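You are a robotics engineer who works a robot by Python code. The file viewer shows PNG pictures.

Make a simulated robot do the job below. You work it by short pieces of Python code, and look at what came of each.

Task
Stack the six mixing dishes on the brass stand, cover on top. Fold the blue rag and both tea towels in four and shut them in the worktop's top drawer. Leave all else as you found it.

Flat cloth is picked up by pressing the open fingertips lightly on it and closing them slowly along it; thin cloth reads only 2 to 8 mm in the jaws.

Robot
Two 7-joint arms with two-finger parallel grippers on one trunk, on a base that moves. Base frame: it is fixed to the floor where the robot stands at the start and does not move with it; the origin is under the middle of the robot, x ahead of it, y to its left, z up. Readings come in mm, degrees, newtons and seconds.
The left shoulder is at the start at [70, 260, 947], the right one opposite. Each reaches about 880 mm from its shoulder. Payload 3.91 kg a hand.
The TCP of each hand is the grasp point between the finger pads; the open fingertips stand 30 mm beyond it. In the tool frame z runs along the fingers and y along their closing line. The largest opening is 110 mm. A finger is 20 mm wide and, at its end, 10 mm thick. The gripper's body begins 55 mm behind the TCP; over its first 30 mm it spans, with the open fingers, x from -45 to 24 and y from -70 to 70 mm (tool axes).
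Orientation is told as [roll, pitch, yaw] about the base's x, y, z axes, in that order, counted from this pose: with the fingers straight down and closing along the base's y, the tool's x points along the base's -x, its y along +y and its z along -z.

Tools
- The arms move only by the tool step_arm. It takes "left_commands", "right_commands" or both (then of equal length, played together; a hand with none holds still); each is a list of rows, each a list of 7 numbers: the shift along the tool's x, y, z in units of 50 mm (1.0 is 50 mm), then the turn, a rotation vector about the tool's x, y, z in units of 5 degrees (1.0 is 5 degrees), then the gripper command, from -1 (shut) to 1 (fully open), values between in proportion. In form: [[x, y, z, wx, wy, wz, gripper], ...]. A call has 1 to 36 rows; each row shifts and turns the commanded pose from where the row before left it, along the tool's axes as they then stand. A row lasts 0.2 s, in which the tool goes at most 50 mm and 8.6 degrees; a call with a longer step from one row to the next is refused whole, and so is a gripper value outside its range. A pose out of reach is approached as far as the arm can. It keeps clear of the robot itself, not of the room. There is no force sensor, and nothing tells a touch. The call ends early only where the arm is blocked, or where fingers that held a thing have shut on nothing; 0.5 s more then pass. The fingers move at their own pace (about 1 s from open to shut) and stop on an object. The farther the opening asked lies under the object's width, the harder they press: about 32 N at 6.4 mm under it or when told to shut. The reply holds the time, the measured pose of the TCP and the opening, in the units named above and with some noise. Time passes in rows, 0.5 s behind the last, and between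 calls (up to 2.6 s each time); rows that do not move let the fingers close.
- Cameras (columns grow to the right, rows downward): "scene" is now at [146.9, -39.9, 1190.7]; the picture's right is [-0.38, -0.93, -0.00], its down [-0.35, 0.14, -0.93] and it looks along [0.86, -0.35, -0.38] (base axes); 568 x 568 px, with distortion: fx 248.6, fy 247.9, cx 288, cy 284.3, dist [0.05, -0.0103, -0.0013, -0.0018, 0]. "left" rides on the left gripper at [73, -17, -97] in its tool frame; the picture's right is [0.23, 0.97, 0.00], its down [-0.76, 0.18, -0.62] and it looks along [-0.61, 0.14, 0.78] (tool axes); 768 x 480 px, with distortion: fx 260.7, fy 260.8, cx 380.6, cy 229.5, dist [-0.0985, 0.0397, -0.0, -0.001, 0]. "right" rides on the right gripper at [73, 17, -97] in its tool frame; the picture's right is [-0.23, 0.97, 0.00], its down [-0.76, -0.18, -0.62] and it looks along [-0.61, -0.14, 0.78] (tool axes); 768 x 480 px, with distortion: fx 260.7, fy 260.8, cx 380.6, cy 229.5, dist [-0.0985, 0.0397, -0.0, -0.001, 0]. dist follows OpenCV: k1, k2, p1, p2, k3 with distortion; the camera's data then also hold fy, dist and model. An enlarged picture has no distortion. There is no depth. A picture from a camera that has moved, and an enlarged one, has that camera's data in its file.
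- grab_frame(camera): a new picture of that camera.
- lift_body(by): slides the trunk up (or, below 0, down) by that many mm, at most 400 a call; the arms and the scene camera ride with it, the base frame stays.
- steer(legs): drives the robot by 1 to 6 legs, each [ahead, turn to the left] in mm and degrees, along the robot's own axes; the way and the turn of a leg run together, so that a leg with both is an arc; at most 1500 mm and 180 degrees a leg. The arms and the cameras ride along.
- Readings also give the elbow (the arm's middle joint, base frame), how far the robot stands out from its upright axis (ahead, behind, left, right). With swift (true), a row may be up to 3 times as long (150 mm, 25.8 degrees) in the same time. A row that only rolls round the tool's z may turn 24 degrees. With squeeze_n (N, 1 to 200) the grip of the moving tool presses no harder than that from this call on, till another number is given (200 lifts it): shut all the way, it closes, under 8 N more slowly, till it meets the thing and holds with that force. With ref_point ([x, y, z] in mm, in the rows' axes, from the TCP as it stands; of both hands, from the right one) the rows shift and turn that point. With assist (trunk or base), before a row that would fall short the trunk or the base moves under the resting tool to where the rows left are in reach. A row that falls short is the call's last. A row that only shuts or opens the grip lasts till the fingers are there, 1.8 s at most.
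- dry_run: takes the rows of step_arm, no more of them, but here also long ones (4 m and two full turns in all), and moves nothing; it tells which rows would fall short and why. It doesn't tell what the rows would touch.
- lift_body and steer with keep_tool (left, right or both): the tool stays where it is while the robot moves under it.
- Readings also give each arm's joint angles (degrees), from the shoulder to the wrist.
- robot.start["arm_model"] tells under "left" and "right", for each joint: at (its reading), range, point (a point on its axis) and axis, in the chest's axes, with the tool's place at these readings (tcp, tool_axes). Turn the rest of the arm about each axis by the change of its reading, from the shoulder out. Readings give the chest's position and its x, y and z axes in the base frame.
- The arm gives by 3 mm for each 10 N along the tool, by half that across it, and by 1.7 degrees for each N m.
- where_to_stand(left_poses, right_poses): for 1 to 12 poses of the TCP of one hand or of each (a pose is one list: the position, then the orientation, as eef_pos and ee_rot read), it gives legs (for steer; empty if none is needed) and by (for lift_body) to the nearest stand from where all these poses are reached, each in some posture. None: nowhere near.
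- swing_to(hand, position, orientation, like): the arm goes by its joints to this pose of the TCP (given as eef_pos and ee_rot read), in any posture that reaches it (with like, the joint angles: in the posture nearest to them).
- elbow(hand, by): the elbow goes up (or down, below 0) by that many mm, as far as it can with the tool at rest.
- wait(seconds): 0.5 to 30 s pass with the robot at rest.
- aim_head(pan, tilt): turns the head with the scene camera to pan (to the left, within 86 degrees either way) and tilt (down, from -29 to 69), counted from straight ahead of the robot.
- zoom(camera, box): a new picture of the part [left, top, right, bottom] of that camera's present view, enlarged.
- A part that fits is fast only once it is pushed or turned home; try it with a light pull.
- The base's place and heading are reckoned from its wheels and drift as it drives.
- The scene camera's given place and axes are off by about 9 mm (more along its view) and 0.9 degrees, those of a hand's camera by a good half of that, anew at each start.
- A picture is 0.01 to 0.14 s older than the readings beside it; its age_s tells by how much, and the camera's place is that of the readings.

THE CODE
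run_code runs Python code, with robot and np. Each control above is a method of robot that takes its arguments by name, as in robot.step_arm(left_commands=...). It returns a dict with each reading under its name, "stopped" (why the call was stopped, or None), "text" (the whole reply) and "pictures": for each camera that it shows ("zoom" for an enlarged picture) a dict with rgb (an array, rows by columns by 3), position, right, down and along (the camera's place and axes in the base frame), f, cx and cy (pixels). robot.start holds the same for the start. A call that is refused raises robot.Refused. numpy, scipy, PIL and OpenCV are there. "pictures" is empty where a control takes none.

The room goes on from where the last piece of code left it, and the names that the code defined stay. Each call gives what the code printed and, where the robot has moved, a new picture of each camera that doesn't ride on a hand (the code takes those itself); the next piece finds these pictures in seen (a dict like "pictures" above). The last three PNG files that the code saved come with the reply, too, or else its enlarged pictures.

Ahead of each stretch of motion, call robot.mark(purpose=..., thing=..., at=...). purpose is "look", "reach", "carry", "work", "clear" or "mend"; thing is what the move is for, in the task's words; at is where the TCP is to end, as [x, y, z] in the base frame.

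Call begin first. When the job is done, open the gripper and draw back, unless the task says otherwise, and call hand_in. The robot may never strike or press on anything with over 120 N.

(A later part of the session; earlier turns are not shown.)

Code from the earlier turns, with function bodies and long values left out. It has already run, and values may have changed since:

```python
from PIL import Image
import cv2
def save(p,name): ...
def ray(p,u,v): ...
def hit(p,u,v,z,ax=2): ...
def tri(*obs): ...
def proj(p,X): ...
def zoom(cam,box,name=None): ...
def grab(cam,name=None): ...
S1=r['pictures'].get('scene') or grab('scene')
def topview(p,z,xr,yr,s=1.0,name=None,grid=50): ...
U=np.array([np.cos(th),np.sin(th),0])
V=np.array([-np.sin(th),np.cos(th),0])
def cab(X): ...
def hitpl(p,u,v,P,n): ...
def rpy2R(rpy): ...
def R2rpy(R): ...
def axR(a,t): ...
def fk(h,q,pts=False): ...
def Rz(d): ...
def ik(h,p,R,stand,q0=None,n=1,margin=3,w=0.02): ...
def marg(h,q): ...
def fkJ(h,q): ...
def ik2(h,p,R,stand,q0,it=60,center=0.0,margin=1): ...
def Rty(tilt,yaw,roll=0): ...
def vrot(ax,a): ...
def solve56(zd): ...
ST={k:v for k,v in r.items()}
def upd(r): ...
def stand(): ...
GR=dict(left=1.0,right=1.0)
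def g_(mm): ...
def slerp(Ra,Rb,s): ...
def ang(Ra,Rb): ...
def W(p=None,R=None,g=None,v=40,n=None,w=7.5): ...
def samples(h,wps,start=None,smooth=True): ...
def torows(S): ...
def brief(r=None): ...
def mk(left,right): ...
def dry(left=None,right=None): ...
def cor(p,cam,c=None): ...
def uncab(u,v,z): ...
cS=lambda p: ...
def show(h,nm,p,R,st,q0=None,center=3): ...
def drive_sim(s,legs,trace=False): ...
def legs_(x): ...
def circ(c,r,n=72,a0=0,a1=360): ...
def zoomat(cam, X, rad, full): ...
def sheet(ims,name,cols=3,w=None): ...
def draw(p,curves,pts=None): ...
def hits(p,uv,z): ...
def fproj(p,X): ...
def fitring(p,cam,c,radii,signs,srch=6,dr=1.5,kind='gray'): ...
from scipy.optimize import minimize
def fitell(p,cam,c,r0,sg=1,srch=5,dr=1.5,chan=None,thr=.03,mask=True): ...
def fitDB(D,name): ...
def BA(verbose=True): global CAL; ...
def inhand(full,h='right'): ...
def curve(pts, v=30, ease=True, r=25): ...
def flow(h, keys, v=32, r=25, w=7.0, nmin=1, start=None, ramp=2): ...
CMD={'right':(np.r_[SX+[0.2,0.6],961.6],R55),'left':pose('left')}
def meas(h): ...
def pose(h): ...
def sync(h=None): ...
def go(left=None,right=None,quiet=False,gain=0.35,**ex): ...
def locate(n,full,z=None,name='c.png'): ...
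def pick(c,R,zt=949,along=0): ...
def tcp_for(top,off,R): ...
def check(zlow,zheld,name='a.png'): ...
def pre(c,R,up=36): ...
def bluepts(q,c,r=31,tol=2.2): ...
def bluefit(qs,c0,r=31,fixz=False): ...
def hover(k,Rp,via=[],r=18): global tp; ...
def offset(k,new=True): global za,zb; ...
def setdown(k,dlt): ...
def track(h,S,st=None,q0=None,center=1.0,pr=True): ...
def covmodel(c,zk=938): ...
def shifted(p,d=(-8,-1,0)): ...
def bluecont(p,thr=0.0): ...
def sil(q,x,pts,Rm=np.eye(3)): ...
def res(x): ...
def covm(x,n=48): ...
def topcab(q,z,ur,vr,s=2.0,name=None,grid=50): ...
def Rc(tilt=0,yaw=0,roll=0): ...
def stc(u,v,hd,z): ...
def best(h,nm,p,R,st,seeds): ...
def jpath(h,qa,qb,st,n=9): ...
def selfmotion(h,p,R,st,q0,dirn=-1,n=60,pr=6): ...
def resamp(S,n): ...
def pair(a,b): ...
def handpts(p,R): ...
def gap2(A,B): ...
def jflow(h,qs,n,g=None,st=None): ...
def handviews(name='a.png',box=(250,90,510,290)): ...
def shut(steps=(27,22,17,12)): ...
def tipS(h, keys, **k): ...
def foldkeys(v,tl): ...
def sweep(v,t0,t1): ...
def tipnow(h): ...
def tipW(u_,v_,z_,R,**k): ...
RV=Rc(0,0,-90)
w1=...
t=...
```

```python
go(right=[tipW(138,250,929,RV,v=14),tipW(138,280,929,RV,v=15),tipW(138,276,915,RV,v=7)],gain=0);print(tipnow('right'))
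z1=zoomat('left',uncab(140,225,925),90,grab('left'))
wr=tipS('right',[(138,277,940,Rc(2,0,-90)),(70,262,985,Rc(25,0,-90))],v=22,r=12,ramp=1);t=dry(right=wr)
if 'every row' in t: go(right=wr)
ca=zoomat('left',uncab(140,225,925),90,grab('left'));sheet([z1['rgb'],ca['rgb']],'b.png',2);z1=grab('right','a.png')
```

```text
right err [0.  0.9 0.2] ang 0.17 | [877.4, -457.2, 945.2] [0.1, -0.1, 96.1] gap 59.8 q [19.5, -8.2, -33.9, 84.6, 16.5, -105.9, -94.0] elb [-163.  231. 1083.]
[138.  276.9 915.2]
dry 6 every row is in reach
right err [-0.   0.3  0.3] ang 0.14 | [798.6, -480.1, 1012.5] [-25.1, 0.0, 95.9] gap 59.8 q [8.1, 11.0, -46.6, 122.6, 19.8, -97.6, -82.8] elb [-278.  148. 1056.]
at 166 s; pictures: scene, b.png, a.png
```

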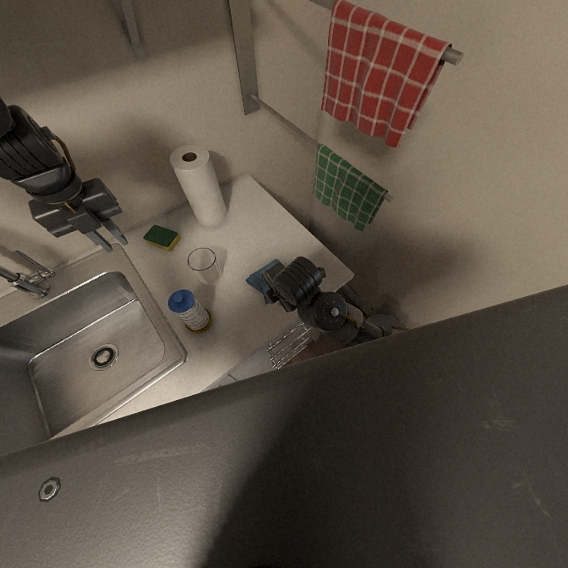

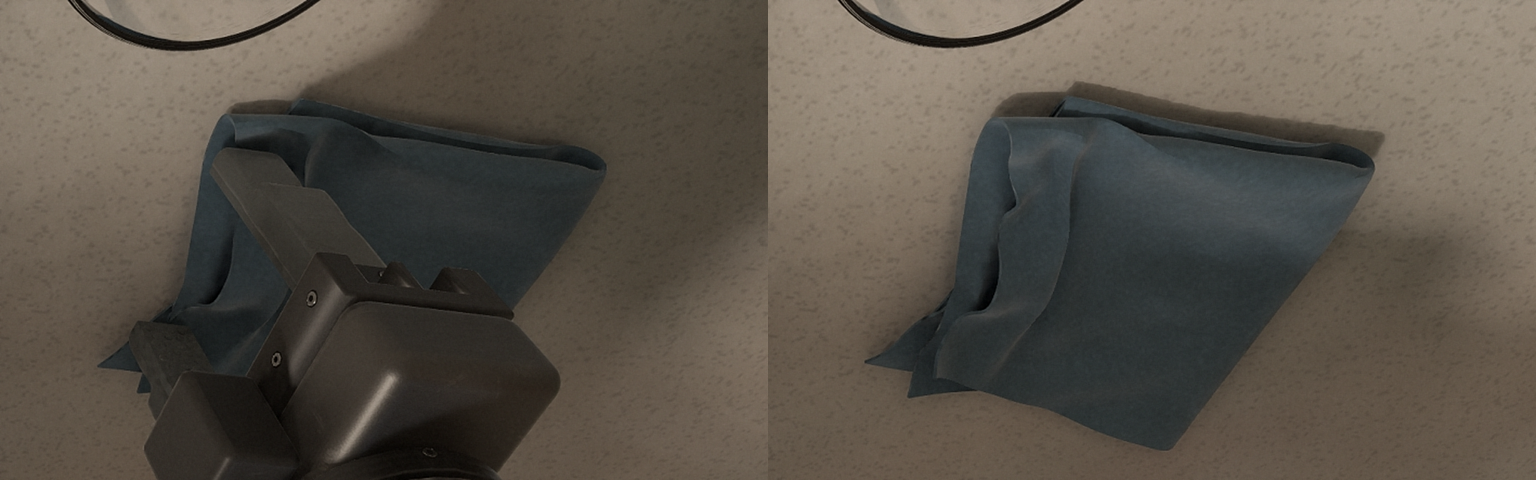

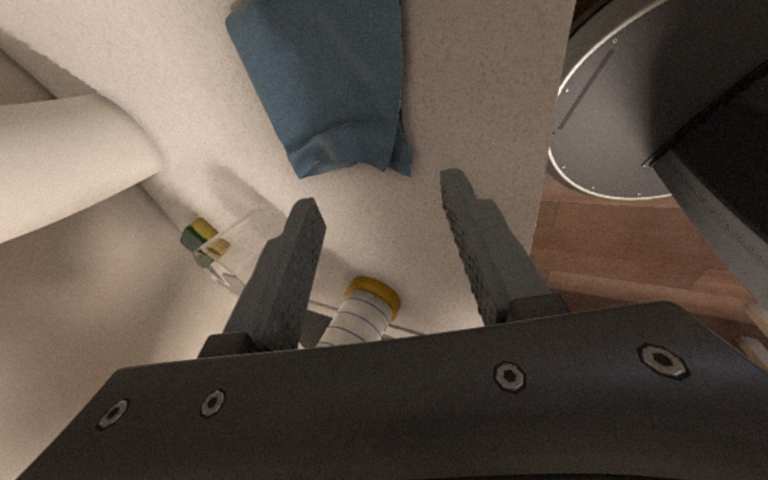

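```python
ZH=zoom('scene',[255,300,335,380],'b.png')
print('lamp',[cab(hit(shifted(cS(S1)),381,140,z_)) for z_ in(1000,1050,1100)],cab(hitpl(shifted(cS(S1)),381,140,uncab(0,-250,0),V)))
RH=Rc(52,0,-90)
wr=tipS('right',[(-60,268,975,Rc(40,0,-90),g_(38)),(-95,272,875,RH)],v=30,r=40)
o=track('right',wr,center=.1);t=dry(right=wr)
if 'every row' in t:
    robot.mark(purpose='reach',thing='top drawer handle',at=[float(x) for x in uncab(-50,272,822)])
    go(right=wr);R11=grab('right','a.png');S11=grab('scene');Zp1=zoom('scene',[235,245,315,315],'c.png')
```

```text
lamp [array([ -781.7, -1167.1,  1000. ]), array([-735.5, -604.2, 1050. ]), array([-689.3,  -41.4, 1100. ])] [-706.5 -250.  1081.5]
right max err 1.8 min margin 1.0 elbow min v [-237.9   -4.9 1134. ] end q [  47.    7. -146.  114.  -62. -114.   99.]
dry 10 every row is in reach
right err [ 0.4  0.6 -0.3] ang 0.1 | [623.0, -488.3, 893.2] [-52.0, 0.1, 96.0] gap 37.9 q [45.9, 7.6, -144.4, 113.3, -65.0, -115.0, 99.9] elb [-105.   95. 1145.]
at 168 s; pictures: scene, b.png, a.png, c.png
```

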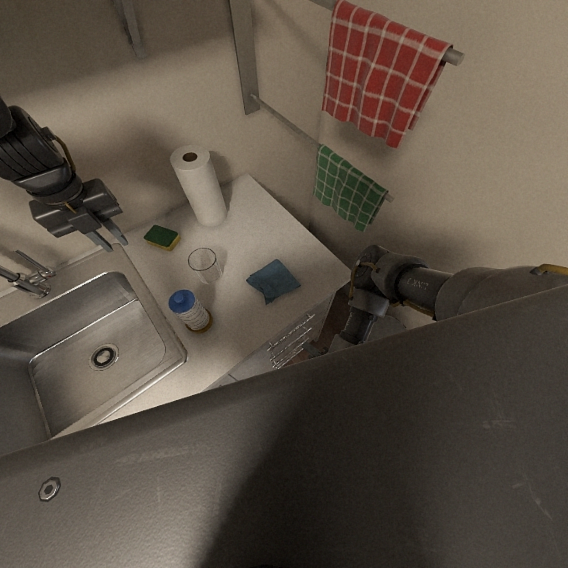

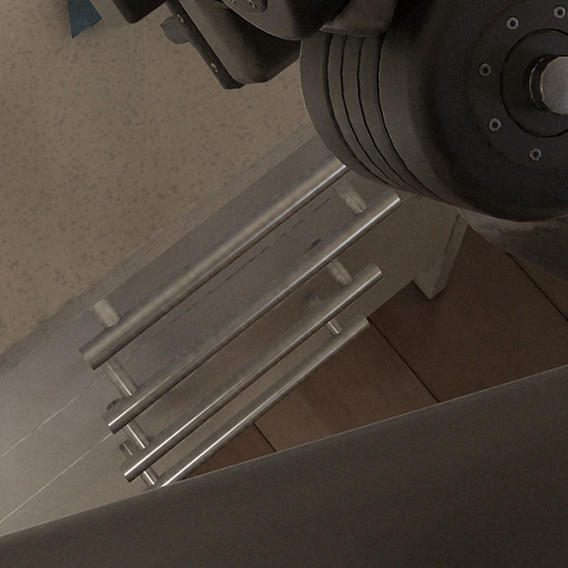

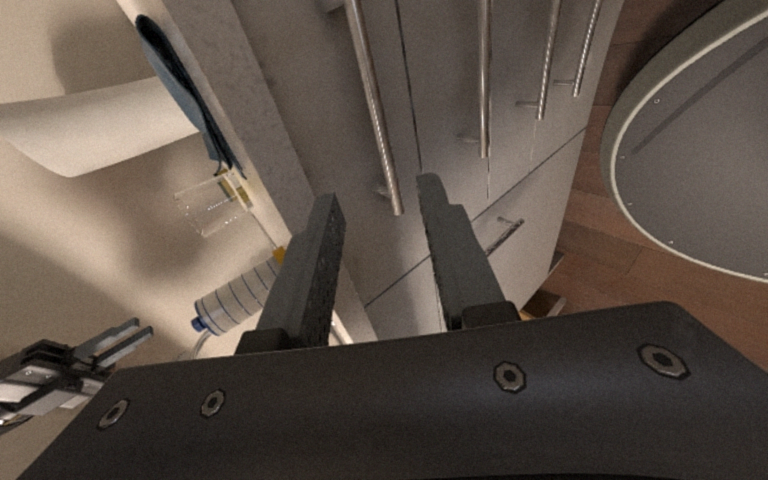

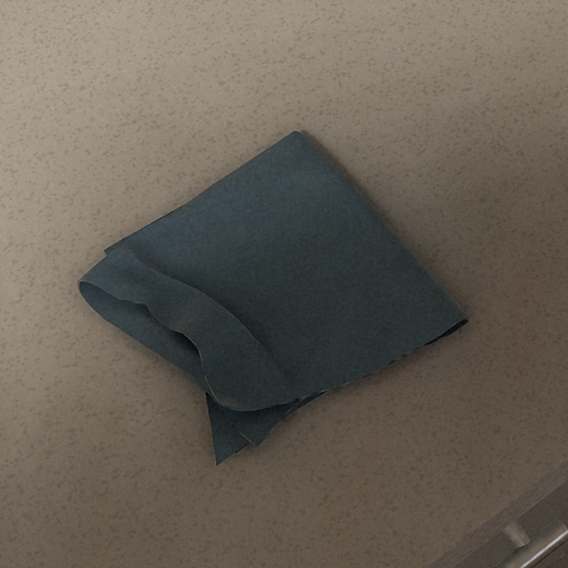

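```python
Zh2=zoom('right',[310,0,530,240],'a.png')
X=tri((cor(R11,'right'),399,214),(cS(ZH),88,358));print('handle left end',cab(X[0]),X[1])
topcab(cS(Zp1),916,(50,230),(110,320),3,'b.png',grid=10)
HB=cab(X[0]);HB[1]-=100;print(HB)
tg=uncab(*HB)-17*RH[:,2]
S=flow('right',[(tg,RH)],v=25);o=track('right',S)
S2_=flow('right',[(tg-290*U,RH)],v=25,start=(tg,RH));o2=track('right',S2_,q0=o[-1,5:]);print(o2[:,:].round()[::2])
dry(right=S+S2_[1:])
p,R=pose('right');selfmotion('right',p,R,stand(),np.array(ST['right_joint angles'])+[0,0,2,0,2,2,0],dirn=1,n=70);
```

```text
handle left end [ -6.1 358.2 806.1] [1.8, 1.8]
[ -6.1 258.2 806.1]
right max err 37.4 min margin 1.0 elbow min v [ -98.1   98.7 1148.6] end q [  46.   -4. -146.   88.  -83. -100.  125.]
right max err 59.3 min margin 1.0 elbow min v [-201.7  122.7 1081. ] end q [  24.   11. -146.   97.  -74. -114.  112.]
[[  37.    1.  -77.  168. 1144.   46.   -4. -146.   88.  -83. -100.  125.]
 [  30.    1.  -89.  160. 1136.   44.   -2. -146.   89.  -83. -103.  124.]
 [  19.    1. -117.  145. 1118.   40.    1. -146.   91.  -83. -109.  124.]
 [  11.    1. -146.  134. 1103.   36.    4. -146.   93.  -83. -114.  123.]
 [  21.    1. -167.  128. 1094.   33.    7. -146.   95.  -81. -114.  120.]
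 [  36.    1. -189.  124. 1085.   30.    8. -146.   97.  -77. -114.  115.]
 [  52.    1. -215.  123. 1076.   26.   10. -146.   97.  -74. -114.  112.]
 [  59.    1. -229.  124. 1072.   24.   11. -146.   97.  -74. -114.  112.]]
dry 22 right hand would fall short: row 5, 6, 7, 8, 13, 14, 15, 16, 17, 18, 19, 20, 21 (row 5: joint 3, 5 at its end (1 is at the shoulder); short by 22.0 mm and 0.0 degrees; another posture of the arm reaches the last pose; with assist the robot looks for a place from which the rows are in reach)
at 168 s; pictures: scene, a.png, b.png
```

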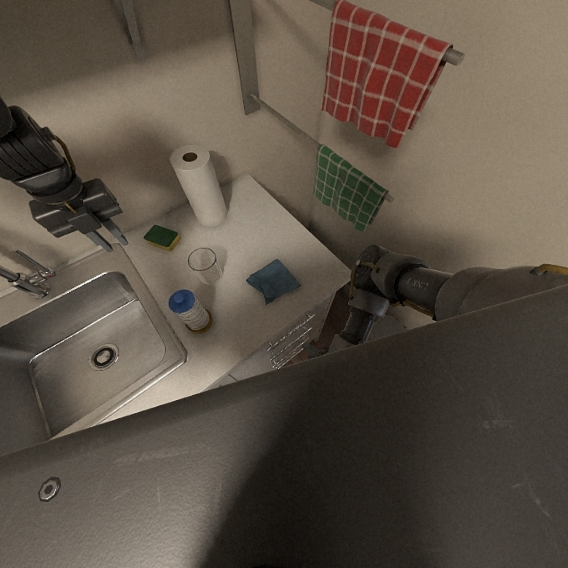

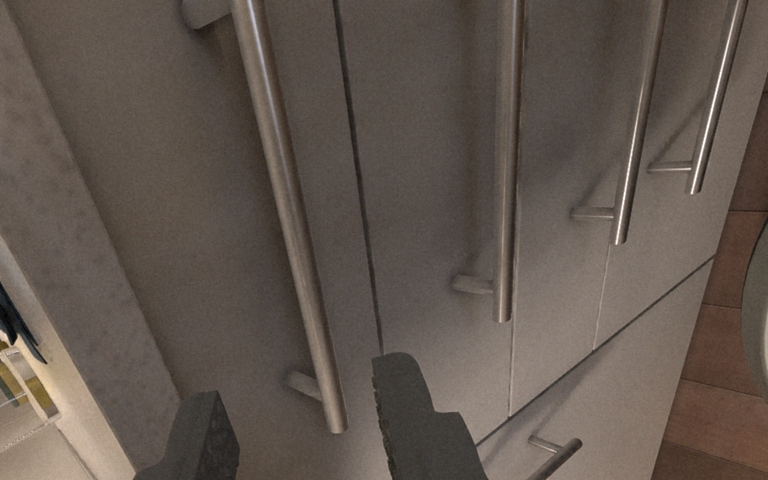

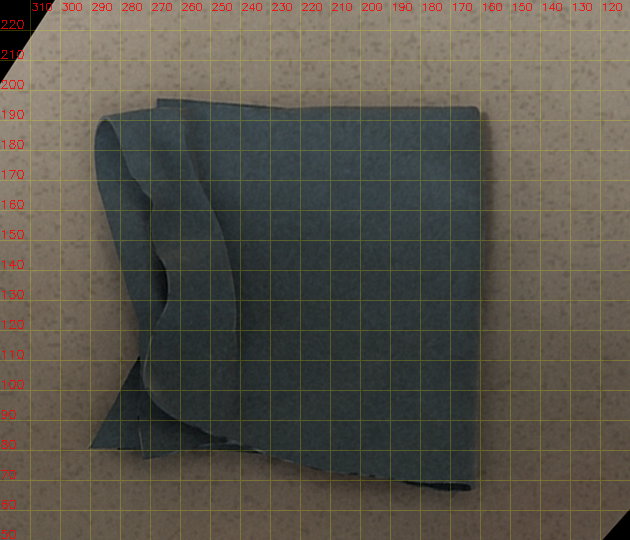

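```python
def manifold(h,p,R,st,q0,sgn,n=80,pr=5):
    q=np.array(q0,float);prev=None;out=[];x,y,hd,zc=st;Rr=Rz(hd);pc=Rr.T@(p-[x,y,zc]);Rl=Rr.T@R
    for k in range(n):
        a,b,J,P=fkJ(h,q);nv=np.linalg.svd(J)[2][-1]
        if prev is None: nv*=sgn*np.sign(nv[2])
        elif nv@prev<0: nv=-nv
        prev=nv;q=q+nv*5
        for _ in range(4):
            a,b,J,P=fkJ(h,q);q=q+np.degrees(np.linalg.pinv(J)@np.r_[pc-a,200*cv2.Rodrigues(Rl@b.T)[0].ravel()])
        if k%pr==0: print('  ',np.round(q).astype(int),'m',round(marg(h,q)),np.round(cab(Rr@P[3]+[x,y,zc])).astype(int))
qa=np.array(ST['right_joint angles']);manifold('right',p,R,stand(),qa,1,n=70)
RH=Rc(65,0,-90);tg=uncab(*HB)-17*RH[:,2];pre_=tg-75*RH[:,2]
for q0 in ([-30,10,-40,105,25,-14,-90],[-10,30,-70,105,50,-20,-80]):
    qb=show('right','pre',pre_,RH,stand(),q0,center=0)
```

```text
[  45    9 -142  113  -69 -116  101] m -1 [-113   90 1140]
   [  37   15 -129  111  -87 -120  105] m -5 [-161   73 1118]
   [  28   20 -114  109 -103 -124  107] m -19 [-214   67 1098]
   [  18   22  -98  108 -118 -130  107] m -34 [-269   74 1081]
   [   8   22  -81  106 -131 -136  104] m -47 [-320   96 1067]
   [  -2   19  -63  104 -144 -141  100] m -60 [-365  131 1059]
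   [ -11   14  -46  103 -157 -146   94] m -73 [-398  179 1055]
   [ -18    6  -30  102 -170 -149   86] m -86 [-416  237 1057]
   [ -21   -4  -14  102 -184 -149   78] m -100 [-414  298 1064]
   [ -22  -15    2  102 -197 -147   70] m -113 [-392  355 1075]
   [ -20  -25   18  104 -211 -143   63] m -127 [-353  400 1091]
   [ -15  -34   35  105 -224 -138   58] m -140 [-304  428 1107]
   [  -6  -41   53  107 -236 -132   55] m -152 [-253  440 1123]
   [   4  -45   71  108 -249 -127   54] m -165 [-205  438 1137]
  r pre        e  0.0 [-29  19 -39  96  20   2 -85] m37 elb cab[-508  184 1094]
  r pre        e  0.2 [-12  29 -73  94  48  -5 -70] m36 elb cab[-446  100 1086]
at 168 s; pictures: none, as the robot has not moved
```

```python
qb=show('right','pre',pre_,RH,stand(),[-25,20,-45,96,25,2,-85],center=0)
jpath('right',qa,qb,stand(),11)
for pp,RR in [(uncab(-150,262,870),Rc(60,0,-90)),(uncab(-130,258,900),Rc(55,0,-90))]:
    qb2=show('right','pre',pp,RR,stand(),[-25,25,-55,110,35,-10,-80],center=0);jpath('right',qa,qb2,stand(),9)
```

```text
r pre        e  0.0 [-26  21 -44  96  25   1 -82] m40 elb cab[-501  168 1093]
  tip [-95 273 875] cam [-195  200  953] wrist [-268  273 1010] elbow [-105   96 1144]
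  tip [-142  311  836] cam [-224  249  940] wrist [-275  330 1010] elbow [-139  104 1117]
  tip [-187  367  812] cam [-241  300  930] wrist [-271  378 1015] elbow [-175  113 1095]
  tip [-217  434  806] cam [-245  349  921] wrist [-258  412 1021] elbow [-214  122 1077]
  tip [-220  499  814] cam [-236  391  912] wrist [-239  432 1023] elbow [-254  131 1064]
  tip [-196  545  830] cam [-213  419  902] wrist [-219  435 1019] elbow [-295  139 1056]
  tip [-150  559  843] cam [-182  424  891] wrist [-202  423 1008] elbow [-337  147 1053]
  tip [-98 533 848] cam [-151  400  880] wrist [-195  396  989] elbow [-379  154 1056]
  tip [-57 468 842] cam [-133  346  871] wrist [-201  357  967] elbow [-421  160 1063]
  tip [-43 371 834] cam [-141  268  871] wrist [-223  310  944] elbow [-462  164 1075]
  tip [-62 258 832] cam [-177  185  886] wrist [-262  258  925] elbow [-501  168 1093]
  r pre        e  0.1 [-29  30 -55 106  37  -5 -82] m37 elb cab[-531  126 1120]
  tip [-95 273 875] cam [-195  200  953] wrist [-268  273 1010] elbow [-105   96 1144]
  tip [-168  316  828] cam [-243  255  939] wrist [-287  336 1012] elbow [-154  101 1110]
  tip [-233  387  808] cam [-272  313  929] wrist [-289  385 1021] elbow [-206  107 1084]
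  tip [-264  466  814] cam [-279  366  920] wrist [-278  414 1027] elbow [-262  113 1068]
  tip [-249  525  833] cam [-265  401  909] wrist [-263  421 1026] elbow [-319  118 1060]
  tip [-200  538  848] cam [-236  405  898] wrist [-253  405 1015] elbow [-376  123 1062]
  tip [-146  491  850] cam [-208  365  888] wrist [-256  370  997] elbow [-431  126 1073]
  tip [-114  392  847] cam [-204  285  891] wrist [-276  320  978] elbow [-483  127 1093]
  tip [-124  262  855] cam [-234  189  919] wrist [-315  262  965] elbow [-531  126 1120]
  r pre        e  0.0 [-28  31 -54 116  36 -19 -86] m28 elb cab[-526  117 1120]
  tip [-95 273 875] cam [-195  200  953] wrist [-268  273 1010] elbow [-105   96 1144]
  tip [-165  318  836] cam [-242  256  945] wrist [-288  336 1018] elbow [-153  100 1111]
  tip [-225  385  822] cam [-268  312  942] wrist [-290  385 1032] elbow [-205  104 1085]
  tip [-253  459  831] cam [-272  361  939] wrist [-278  413 1045] elbow [-260  109 1069]
  tip [-240  513  853] cam [-256  393  935] wrist [-261  418 1050] elbow [-316  114 1062]
  tip [-194  524  871] cam [-226  394  929] wrist [-246  401 1046] elbow [-372  117 1063]
  tip [-139  481  877] cam [-197  355  925] wrist [-243  366 1033] elbow [-427  119 1074]
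  tip [-104  386  876] cam [-187  279  930] wrist [-256  316 1019] elbow [-479  119 1093]
  tip [-105  258  883] cam [-209  185  956] wrist [-286  258 1009] elbow [-526  117 1120]
at 168 s; pictures: none, as the robot has not moved
```

```python
def excursion(h,qa,qb,st):
    x,y,hd,zc=st;Rr=Rz(hd);T=[];mu=-1e9
    for s in np.linspace(0,1,13):
        a,b,J,P=fkJ(h,qa+(qb-qa)*s);T.append(Rr@a+[x,y,zc]);X,r_=handpts(T[-1],Rr@b);mu=max(mu,max(cab(k)[0]+rr for k,rr in zip(X,r_)))
    T=np.array(T);d=T[-1]-T[0];t=np.clip((T-T[0])@d/(d@d+1e-9),0,1);return np.linalg.norm(T-T[0]-np.outer(t,d),axis=1).max(),mu,min(T[0,2],T[-1,2])-T[:,2].min()
res_=[]
for pp,RR in [(uncab(-110,262,865),Rc(60,0,-90)),(uncab(-110,280,865),Rc(60,-20,-90)),(uncab(-110,300,880),Rc(50,-15,-90))]:
    for q0 in ([-25,25,-55,105,35,-10,-80],[0,35,-85,100,60,-25,-60],[15,33,-105,100,72,-40,-40],[28,28,-122,100,80,-55,-30]):
        e,q,P=ik2('right',pp,RR,stand(),q0)
        if e<1: print(cab(pp),q.round(),round(marg('right',q)),np.round(excursion('right',qa,q,stand())))
```

```text
[-110.  262.  865.] [-25.  28. -55. 104.  35.  -9. -81.] 40 [258. -70.  27.]
[-110.  262.  865.] [ -3.  34. -92. 102.  62. -17. -70.] 22 [211. -79.  53.]
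[-110.  262.  865.] [  11.   31. -116.   99.   78.  -25.  -64.] 6 [184. -79.  68.]
[-110.  262.  865.] [  13.   30. -120.   99.   81.  -26.  -64.] 3 [179. -79.  70.]
[-110.  280.  865.] [-29.  12. -52. 100.  50.  -6. -86.] 34 [313. -28.  19.]
[-110.  280.  865.] [-10.  20. -87.  95.  79. -19. -75.] 5 [236. -61.  43.]
[-110.  280.  865.] [ -9.  20. -88.  95.  80. -20. -75.] 4 [233. -62.  44.]
[-110.  280.  865.] [ -8.  20. -90.  95.  81. -21. -75.] 3 [230. -63.  45.]
[-110.  300.  880.] [-30.  13. -53. 109.  49. -22. -95.] 35 [288. -45.  21.]
[-110.  300.  880.] [ -9.  21. -86. 106.  77. -31. -86.] 7 [218. -69.  40.]
[-110.  300.  880.] [ -6.  21. -91. 106.  81. -33. -85.] 3 [209. -71.  42.]
[-110.  300.  880.] [ -6.  21. -92. 106.  81. -33. -85.] 3 [208. -72.  43.]
at 168 s; pictures: none, as the robot has not moved
```

```python
st=stand();pp,RR=uncab(-105,260,862),Rc(62,0,-90)
e,qb,P=ik2('right',pp,RR,st,[-20,30,-65,103,42,-10,-78]);print(qb)
def fkw(h,q,st):
    a,b,J,P=fkJ(h,q);Rr=Rz(st[2]);o=np.array([st[0],st[1],st[3]]);return Rr@a+o,Rr@b,(Rr@P.T).T+o
p0=fkw('right',qa,st)[0]
def costm(qm):
    T=[fkw('right',a+(b-a)*s,st)[0] for a,b in((qa,qm),(qm,qb)) for s in np.linspace(0,1,7)]
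    T=np.array(T);return np.linalg.norm(np.diff(T,axis=0),axis=1).sum()+3*max(0,max(cab(t)[0] for t in T)+100)+3*max(0,845-T[:,2].min())+20*max(0,6-marg('right',qm))
best_=min((minimize(costm,x0,method='Powell',options=dict(maxfev=900)) for x0 in ([30,25,-115,110,10,-90,30],[20,30,-110,110,50,-70,-10],[35,20,-125,110,60,-80,-20])),key=lambda r:r.fun)
qm=best_.x;print(best_.fun,qm,excursion('right',qa,qm,st),excursion('right',qm,qb,st))
jpath('right',qa,qm,st,6);jpath('right',qm,qb,st,6)
```

```text
[-18.8  30.  -64.2 101.5  42.1  -7.8 -76.9]
227.1255719617066 [  21.9   23.7 -105.2  114.1   76.9 -109.   -53.9] (np.float64(28.43272992695657), np.float64(-65.99916632442772), np.float64(0.0)) (np.float64(26.953551416090917), np.float64(-47.90941102096752), np.float64(17.000414173576814))
  tip [-95 273 875] cam [-195  200  953] wrist [-268  273 1010] elbow [-105   96 1144]
  tip [-113  277  867] cam [-218  238  961] wrist [-266  332 1015] elbow [-134   88 1127]
  tip [-130  281  860] cam [-219  268  975] wrist [-236  371 1030] elbow [-163   81 1113]
  tip [-142  283  853] cam [-204  275  986] wrist [-192  376 1046] elbow [-194   74 1102]
  tip [-150  278  849] cam [-188  257  989] wrist [-154  346 1058] elbow [-226   67 1094]
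  tip [-156  262  845] cam [-185  219  981] wrist [-138  291 1062] elbow [-258   59 1089]
  tip [-156  262  845] cam [-185  219  981] wrist [-138  291 1062] elbow [-258   59 1089]
  tip [-115  264  826] cam [-171  216  952] wrist [-154  293 1041] elbow [-302   70 1078]
  tip [-83 263 819] cam [-162  211  931] wrist [-174  290 1018] elbow [-348   81 1074]
  tip [-66 260 822] cam [-161  203  917] wrist [-200  283  995] elbow [-393   91 1076]
  tip [-64 259 832] cam [-170  195  909] wrist [-233  273  972] elbow [-437  100 1083]
  tip [-79 260 848] cam [-191  187  908] wrist [-273  260  951] elbow [-480  108 1098]
at 168 s; pictures: none, as the robot has not moved
```

```python
def campen(qm):
    o=0
    for a,b in((qa,qm),(qm,qb)):
        for s in np.linspace(0,1,11):
            q=a+(b-a)*s
            if abs(q[6]+13)<45: o=max(o,-98-q[5])
    return o
best_=min((minimize(lambda q:costm(q)+40*campen(q),x0,method='Powell',options=dict(maxfev=1200)) for x0 in ([20,25,-105,112,70,-80,-50],[15,28,-100,110,50,-70,-60])),key=lambda r:r.fun)
qm=best_.x;print(best_.fun,qm,campen(qm),excursion('right',qa,qm,st),excursion('right',qm,qb,st))
jpath('right',qa,qm,st,6);jpath('right',qm,qb,st,6)
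ok=campen(qm)<1 and excursion('right',qa,qm,st)[0]<120 and max(excursion('right',qa,qm,st)[1],excursion('right',qm,qb,st)[1])<-35
def swing(h,q,p=None,R=None):
    if p is None: p,R,_=fkw(h,q,stand())
    r=upd(robot.swing_to(hand=h,position=[float(x) for x in p],orientation=[float(x) for x in R2rpy(R)],like=[float(x) for x in q]));sync(h)
    print(h,ST['stopped'],cab(ST[h+'_eef_pos']),ST[h+'_joint angles'],'elb',cab(ST[h+'_elbow']))
if ok:
    robot.mark(purpose='reach',thing='top drawer handle',at=[float(x) for x in pp])
    swing('right',qm);swing('right',qb,pp,RR);R11=grab('right','a.png')
```

```text
230.23402650883588 [  19.2   25.9  -99.8  116.4   65.5 -109.   166. ] 0 (np.float64(33.5648855674092), np.float64(-49.0161653299871), np.float64(0.0)) (np.float64(25.645826713932998), np.float64(-49.016165329987075), np.float64(17.188351142018746))
  tip [-95 273 875] cam [-195  200  953] wrist [-268  273 1010] elbow [-105   96 1144]
  tip [-114  279  868] cam [-249  261  924] wrist [-268  332 1017] elbow [-137   87 1126]
  tip [-132  284  862] cam [-254  342  920] wrist [-240  370 1033] elbow [-171   78 1111]
  tip [-145  284  857] cam [-205  394  934] wrist [-197  376 1051] elbow [-206   70 1099]
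  tip [-153  276  854] cam [-131  382  953] wrist [-158  346 1063] elbow [-241   61 1092]
  tip [-159  256  851] cam [-81 304 966] wrist [-139  290 1068] elbow [-277   53 1089]
  tip [-159  256  851] cam [-81 304 966] wrist [-139  290 1068] elbow [-277   53 1089]
  tip [-118  263  829] cam [-116  347  949] wrist [-155  290 1044] elbow [-318   65 1080]
  tip [-87 265 820] cam [-170  339  915] wrist [-175  286 1020] elbow [-359   76 1076]
  tip [-69 263 821] cam [-202  285  878] wrist [-201  280  996] elbow [-400   87 1078]
  tip [-65 261 831] cam [-200  220  871] wrist [-234  271  972] elbow [-441   98 1085]
  tip [-79 260 848] cam [-191  187  908] wrist [-273  260  951] elbow [-480  108 1098]
right None [-155.5  260.5  880.8] [18.0, 26.2, -97.7, 116.7, 63.1, -108.8, 166.5] elb [-284.   53. 1088.]
right None [-105.1  259.9  862.2] [-17.9, 30.5, -65.8, 101.6, 43.2, -8.5, -76.7] elb [-476.8  103.4 1097. ]
at 177 s; pictures: scene, a.png
```

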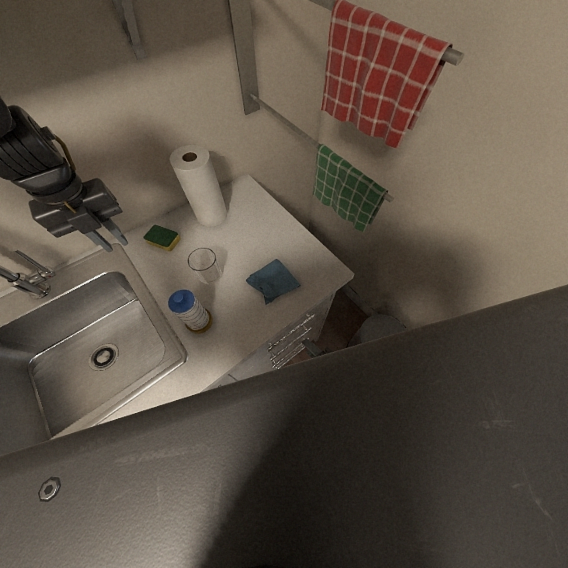

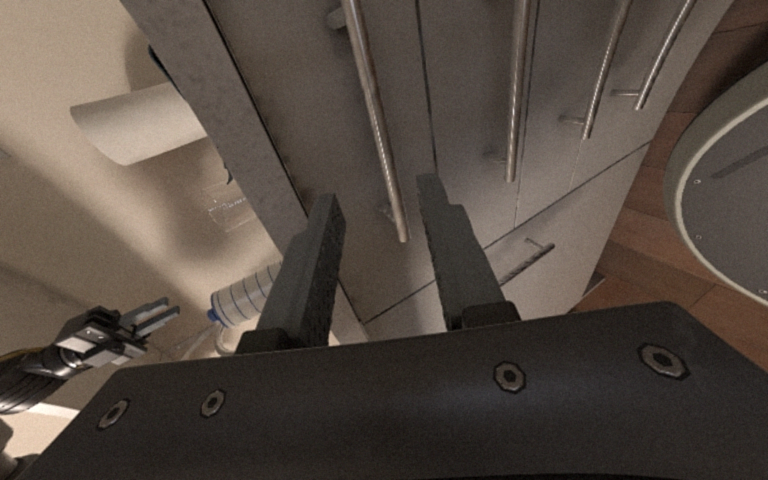

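```python
Zh3=zoom('right',[300,0,500,260],'a.png');ZH2=zoom('scene',[255,300,335,380],'b.png')
X=tri((cor(Zh2,'right'),338,429),(cor(R11,'right'),404.5,240),(cS(ZH),88,358));print('left end',cab(X[0]),X[1])
RH=Rc(65,0,-90);HB=cab(X[0])-[0,100,0]
tg=uncab(*HB)-17*RH[:,2]
S=flow('right',[(tg-35*RH[:,2],RH),(tg,RH)],v=22);o=track('right',S)
S2_=flow('right',[(tg-290*U,RH)],v=25,start=(tg,RH));o2=track('right',S2_,q0=o[-1,5:]);print(o2[:,:].round()[::3])
dry(right=S+S2_[1:])
Image.fromarray(draw(cor(Zh3,'right'),[np.array([uncab(HB[0],HB[1]+d,HB[2]) for d in range(-100,101,10)])])).save('a.png')
Image.fromarray(draw(cS(ZH2),[np.array([uncab(HB[0],HB[1]+d,HB[2]) for d in range(-100,101,10)])])).save('b.png')
```

```text
left end [ -6.2 358.1 806.2] [1.1, 0.8, 1.8]
right max err 0.0 min margin 41.0 elbow min v [-477.4  104.1 1097. ] end q [ -9.  21. -62.  83.  36.  -3. -70.]
right max err 0.0 min margin 28.0 elbow min v [-490.6  130.9 1094.8] end q [-38.  30. -60.  79.  50.  27. -66.]
[[   0.   44. -409.  137. 1064.   -9.   21.  -62.   83.   36.   -3.  -70.]
 [   0.   46. -444.  133. 1075.  -14.   24.  -62.   86.   38.    1.  -71.]
 [   0.   42. -491.  131. 1095.  -22.   27.  -62.   87.   42.    7.  -71.]
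 [   0.   37. -531.  133. 1117.  -29.   29.  -62.   86.   46.   15.  -70.]
 [   0.   30. -564.  143. 1139.  -36.   30.  -61.   81.   49.   23.  -67.]]
dry 21 every row is in reach
at 177 s; pictures: scene, a.png, b.png
```

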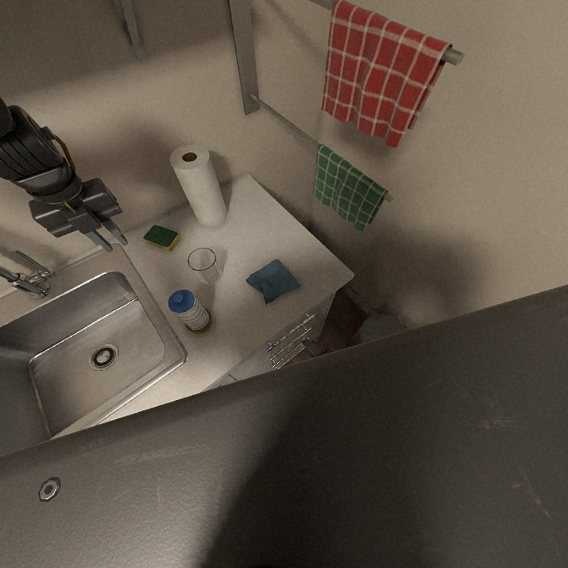

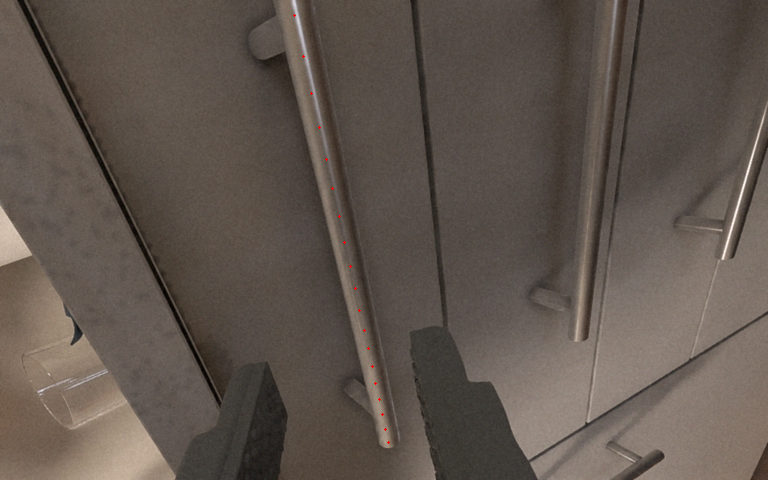

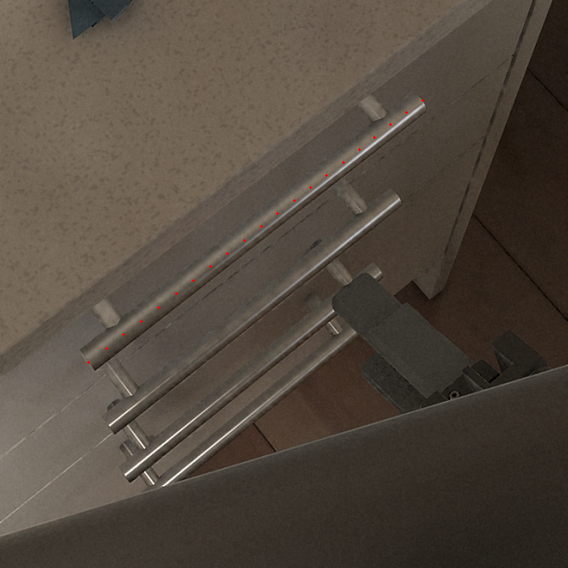

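```python
HB=np.array([-6.5,258,806.2]);tg=uncab(*HB)-17*RH[:,2];UD=Rz(-0.4)@U
robot.mark(purpose='reach',thing='top drawer handle',at=[float(x) for x in tg])
S=flow('right',[(tg-35*RH[:,2],RH),(tg,RH)],v=22);go(right=S+[(tg,RH,-1)],squeeze_n=200,gain=0)
grab('right','a.png')
if 8<ST['right_finger_gap']<16:
    robot.mark(purpose='work',thing='top drawer, pull open',at=[float(x) for x in tg-280*UD])
    go(right=flow('right',[(tg-40*UD,RH)],v=10,ramp=1),gain=0);grab('right','b.png')
```

```text
right err [-0.  -0.2 -1.2] ang 0.28 | [720.2, -492.9, 812.2] [-65.0, -0.2, 95.8] gap 11.7 q [-8.4, 21.3, -63.1, 83.0, 37.0, -3.0, -68.9] elb [-406.  134. 1064.]
right err [ 1.5 -0.2 -1.2] ang 0.3 | [681.9, -496.8, 812.2] [-65.2, -0.1, 95.8] gap 11.7 q [-12.5, 23.4, -63.7, 84.8, 39.4, 0.0, -69.6] elb [-435.  132. 1072.]
at 181 s; pictures: scene, a.png, b.png
```

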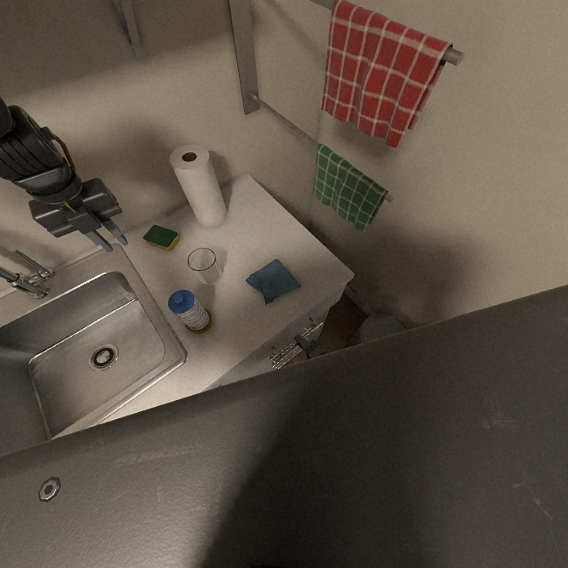

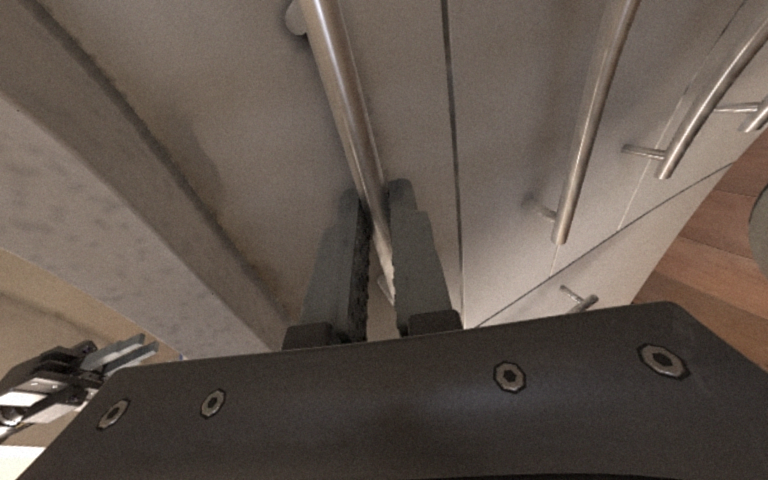

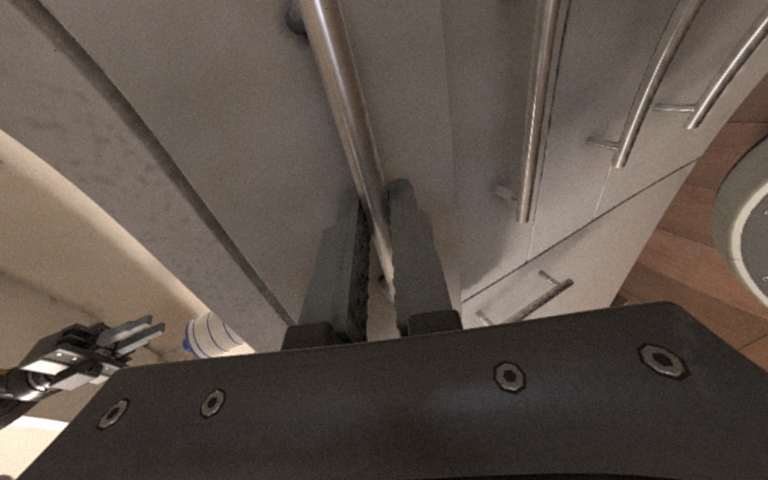

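```python
CMD['right']=(CMD['right'][0],RH)
go(right=[W(tg-55*UD+[0,0,-.8],v=15),W(tg-230*UD+[0,0,-.8],v=25),W(tg-290*UD+[0,0,-.8],v=12)],gain=0)
R12=grab('right','a.png');L6=grab('left','b.png')
```

```text
right err [ 1.6 -1.  -0.4] ang 0.68 | [433.2, -522.0, 812.2] [-65.6, -0.1, 95.7] gap 11.7 q [-36.5, 29.4, -63.0, 77.4, 53.8, 26.3, -63.5] elb [-568.  147. 1140.]
at 184 s; pictures: scene, a.png, b.png
```

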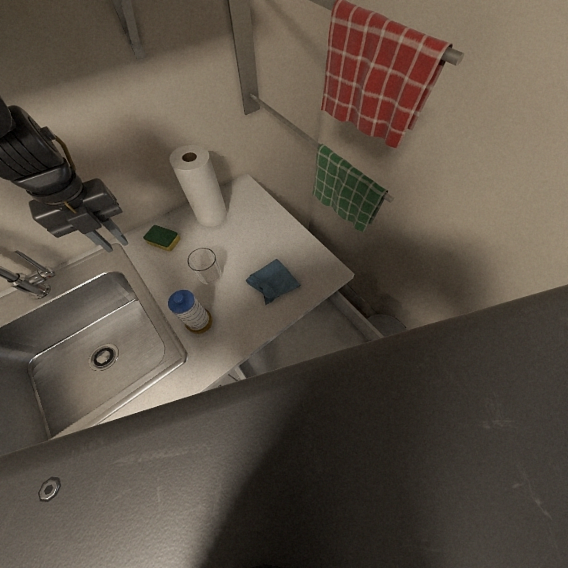

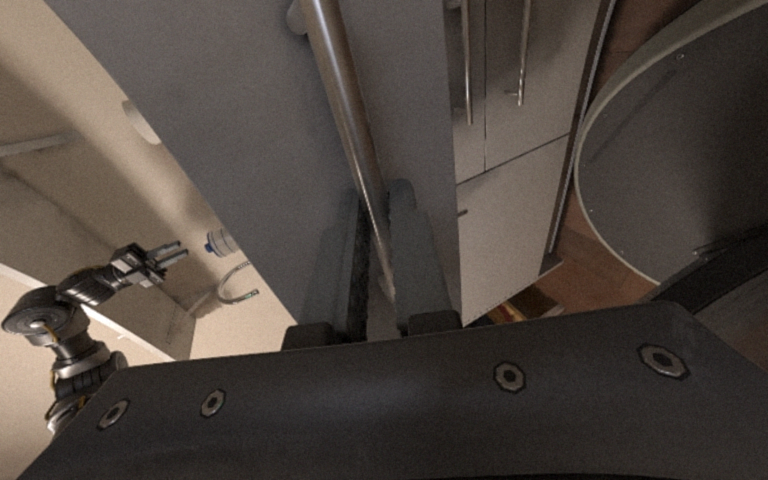

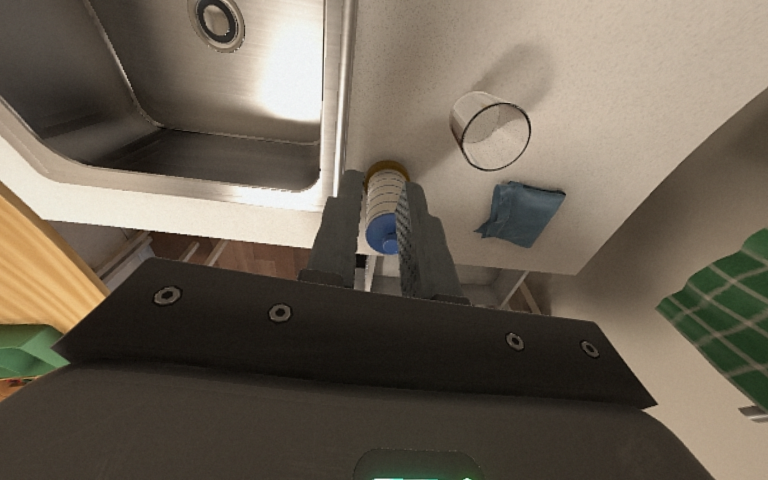

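```python
sync('right');p,R=pose('right');t0=tipnow('right');print(t0)
GR['right']=-1
w=tipS('right',[(t0[0]-38,258,t0[2]+18,RH,g_(40)),(-325,255,915,Rc(50,0,-75)),(-180,235,945,Rc(28,0,-35)),(20,195,965,Rc(22,0,-5),g_(44)),(133,178,955,Rc(16,0,0))],v=36,r=40)
o=track('right',w,center=.3);print(o.round()[::2]);dry(right=[(p,R,-1),(p,R,g_(40))]+w[1:])
```

```text
[-283.1  258.7  799.8]
right max err 0.0 min margin 1.0 elbow min v [-609.2   67.  1223.6] end q [  11.   -8.   -8.  103.  -14. -100.   -0.]
[[   0.   29. -567.  147. 1141.  -37.   29.  -63.   77.   54.   26.  -64.]
 [   0.   26. -585.  140. 1159.  -40.   32.  -63.   80.   55.   27.  -64.]
 [   0.   20. -609.   92. 1207.  -46.   41.  -66.  104.   55.   12.  -68.]
 [   0.   18. -609.   67. 1224.  -48.   46.  -66.  123.   55.   -5.  -70.]
 [   0.   12. -598.   77. 1202.  -44.   43.  -64.  132.   55.  -23.  -67.]
 [   0.    4. -578.  102. 1167.  -39.   37.  -59.  140.   58.  -42.  -66.]
 [   0.    1. -557.  180. 1125.  -37.   23.  -43.  143.   55.  -64.  -70.]
 [   0.    4. -453.  401. 1114.  -36.  -18.   -1.  140.    6.  -81.  -66.]
 [   0.    9. -388.  343. 1070.  -21.  -14.    1.  134.  -20.  -91.  -26.]
 [   0.   13. -318.  294. 1052.   -8.  -10.   -3.  125.  -19.  -98.  -10.]
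 [   0.   15. -248.  252. 1055.    5.   -8.   -7.  111.  -16. -100.   -2.]
 [   0.   15. -214.  236. 1063.   11.   -8.   -8.  103.  -14. -100.   -0.]]
dry 23 every row is in reach
at 184 s; pictures: scene
```

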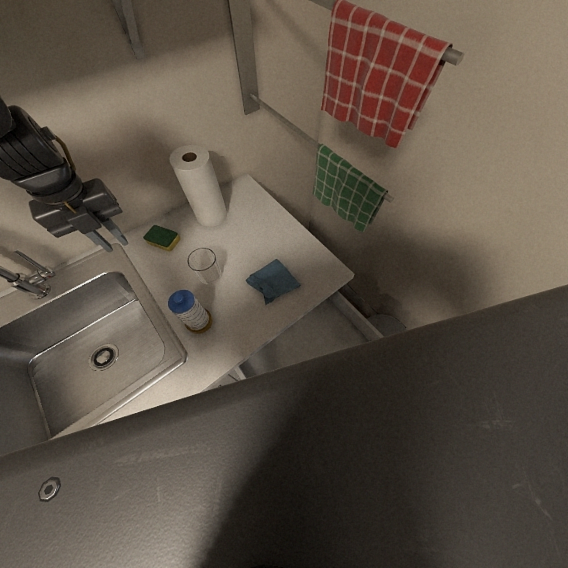

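```python
keys=[(t0[0]-38,258,t0[2]+18,RH,g_(40)),(-325,240,912,Rc(55,0,-88)),(-215,205,912,Rc(52,0,-80))]
keys2=[(-70,185,945,Rc(45,0,-55),g_(44)),(50,178,965,Rc(30,0,-20)),(133,178,955,Rc(17,0,0))]
w=tipS('right',keys+keys2,v=36,r=40)
o=track('right',w,center=.3);print(o.round()[::2]);dry(right=[(p,R,-1),(p,R,g_(40))]+w[1:])
```

```text
right max err 0.0 min margin 7.0 elbow min v [-280.  -46. 1160.] end q [ 60.  25. -82.  98. -74. -40. 131.]
[[   0.   29. -567.  147. 1141.  -37.   29.  -63.   77.   54.   26.  -64.]
 [   0.   26. -586.  139. 1160.  -40.   32.  -63.   80.   55.   27.  -64.]
 [   0.   20. -606.   78. 1211.  -46.   44.  -67.  105.   56.   14.  -74.]
 [   0.   24. -589.   43. 1215.  -42.   49.  -66.  119.   53.   -1.  -76.]
 [   0.   19. -559.   29. 1194.  -34.   49.  -63.  125.   48.  -15.  -71.]
 [   0.   14. -522.   25. 1165.  -25.   47.  -60.  130.   43.  -32.  -60.]
 [   0.   12. -464.   14. 1138.  -12.   44.  -58.  132.   34.  -49.  -41.]
 [   0.   13. -405.   -1. 1127.   -0.   42.  -59.  131.   23.  -64.  -17.]
 [   0.   16. -280.  -46. 1160.   26.   41.  -63.  128.  -50.  -69.   71.]
 [   0.    8. -188.  -37. 1185.   41.   34.  -67.  119.  -76.  -59.  111.]
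 [   0.    7. -117.  -27. 1229.   55.   28.  -78.  106.  -77.  -47.  127.]
 [   0.   10.  -90.  -18. 1251.   60.   25.  -82.   98.  -74.  -40.  131.]]
dry 23 every row is in reach
at 184 s; pictures: scene
```

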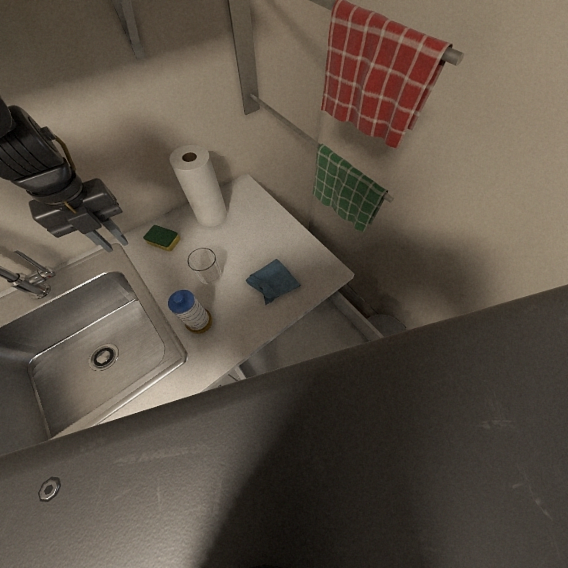

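```python
robot.mark(purpose='clear',thing='top drawer handle',at=[float(x) for x in uncab(-238,210,930)])
go(right=[W(g=g_(40),n=1)],gain=0)
w=tipS('right',keys,v=36,r=40);go(right=w)
R13=grab('right','a.png')
qa=np.array(ST['right_joint angles']);R3P=Rc(16,0,0);pp=uncab(133,178,958)-30*R3P[:,2]
qb=show('right','pre',pp,R3P,stand(),[13,-5,-15,100,10,-100,-20],center=0);jpath('right',qa,qb,stand(),11)
```

```text
right err [-2.   2.4 -0.9] ang 0.42 | [431.2, -519.6, 811.3] [-65.3, -0.4, 95.7] gap 39.8 q [-36.6, 29.3, -63.1, 77.4, 53.6, 26.1, -63.5] elb [-568.  148. 1141.]
right err [-0.9  2.1 -1.4] ang 0.58 | [509.3, -566.0, 929.1] [-51.2, -7.9, 90.2] gap 39.8 q [-35.7, 49.2, -63.4, 123.2, 48.4, -12.2, -70.7] elb [-564.   30. 1199.]
  r pre        e  0.0 [  12   -3  -19  104   11 -100  -14] m15 elb cab[-217  209 1062]
  tip [-215  207  911] cam [-323  134  980] wrist [-388  206 1047] elbow [-564   30 1199]
  tip [-171  197  890] cam [-283  133  959] wrist [-338  208 1033] elbow [-546   49 1167]
  tip [-126  186  876] cam [-242  132  946] wrist [-286  208 1025] elbow [-522   68 1138]
  tip [-82 175 868] cam [-202  131  939] wrist [-233  206 1025] elbow [-493   86 1112]
  tip [-40 165 866] cam [-163  131  938] wrist [-181  202 1031] elbow [-460  104 1090]
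  tip [ -1 157 870] cam [-125  133  944] wrist [-131  198 1042] elbow [-423  122 1072]
  tip [ 34 152 878] cam [-90 137 956] wrist [ -83  193 1060] elbow [-384  139 1059]
  tip [ 65 151 892] cam [-56 144 974] wrist [ -39  188 1082] elbow [-342  156 1051]
  tip [ 92 156 909] cam [-25 153 997] wrist [   2  184 1108] elbow [-300  173 1049]
  tip [115 164 932] cam [   3  165 1026] wrist [  39  180 1138] elbow [-258  191 1053]
  tip [133 178 958] cam [  28  178 1060] wrist [  72  178 1169] elbow [-217  209 1062]
at 187 s; pictures: scene, a.png
```

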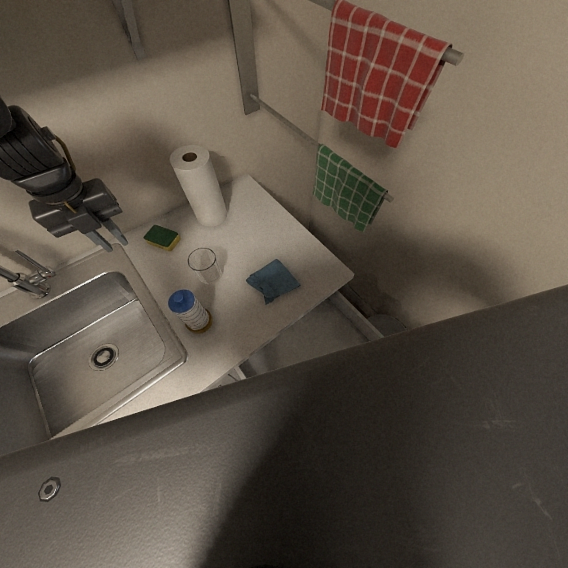

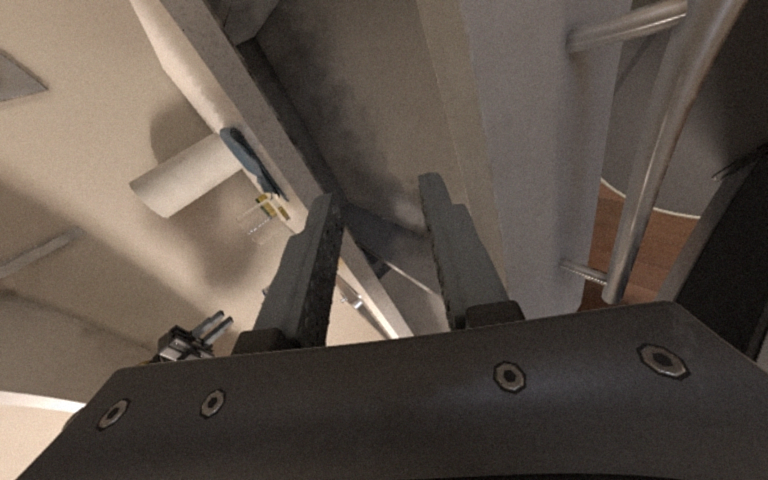

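```python
def tryp(h,keys,cs=(.1,.4,1.0),**k):
    w=tipS(h,keys,**k)
    for c_ in cs:
        o=track(h,w,center=c_,pr=False);print('  c',c_,'err',o[:,0].max().round(1),'m',o[:,1].min().round(),'end',o[-1,5:].round(),'elb v',o[:,3].min().round(),o[:,3].max().round(),'maxdq',np.abs(np.diff(o[:,5:],axis=0)).max().round())
    return w
for ks in ([(-100,200,925,Rc(30,0,-50),g_(44)),(-30,190,950,Rc(28,0,-35)),(133,178,958,R3P)],
           [(-100,190,925,Rc(35,-20,-60),g_(44)),(-30,180,950,Rc(32,-20,-45)),(60,178,960,Rc(25,-12,-20)),(133,178,958,R3P)],
           [(-100,200,925,Rc(35,20,-40),g_(44)),(-30,190,950,Rc(32,20,-20)),(60,178,960,Rc(25,12,0)),(133,178,958,R3P)]):
    print(len(tryp('right',ks,v=34,r=40)))
```

```text
c 0.1 err 0.0 m 9.0 end [  74.   23. -103.  100.  -62.  -31.  139.] elb v -86.0 43.0 maxdq 87.0
  c 0.4 err 0.0 m 9.0 end [  74.   23. -104.  100.  -62.  -31.  139.] elb v -85.0 43.0 maxdq 86.0
  c 1.0 err 0.0 m 9.0 end [  74.   23. -104.  100.  -61.  -30.  139.] elb v -85.0 44.0 maxdq 86.0
16
  c 0.1 err 40.5 m 1.0 end [ 15. -22.  -8.  96.  83. -75. -99.] elb v 30.0 372.0 maxdq 22.0
  c 0.4 err 40.5 m 1.0 end [ 15. -22.  -8.  96.  83. -75. -99.] elb v 30.0 372.0 maxdq 23.0
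  c 1.0 err 40.5 m 1.0 end [ 15. -22.  -8.  96.  83. -75. -99.] elb v 30.0 372.0 maxdq 23.0
16
  c 0.1 err 0.0 m 6.0 end [ 59.  24. -79.  98. -78. -40. 131.] elb v -82.0 30.0 maxdq 25.0
  c 0.4 err 0.0 m 10.0 end [ 63.  24. -85.  98. -74. -37. 133.] elb v -82.0 30.0 maxdq 25.0
  c 1.0 err 0.0 m 12.0 end [ 67.  24. -92.  99. -69. -35. 135.] elb v -83.0 30.0 maxdq 25.0
17
at 187 s; pictures: none, as the robot has not moved
```

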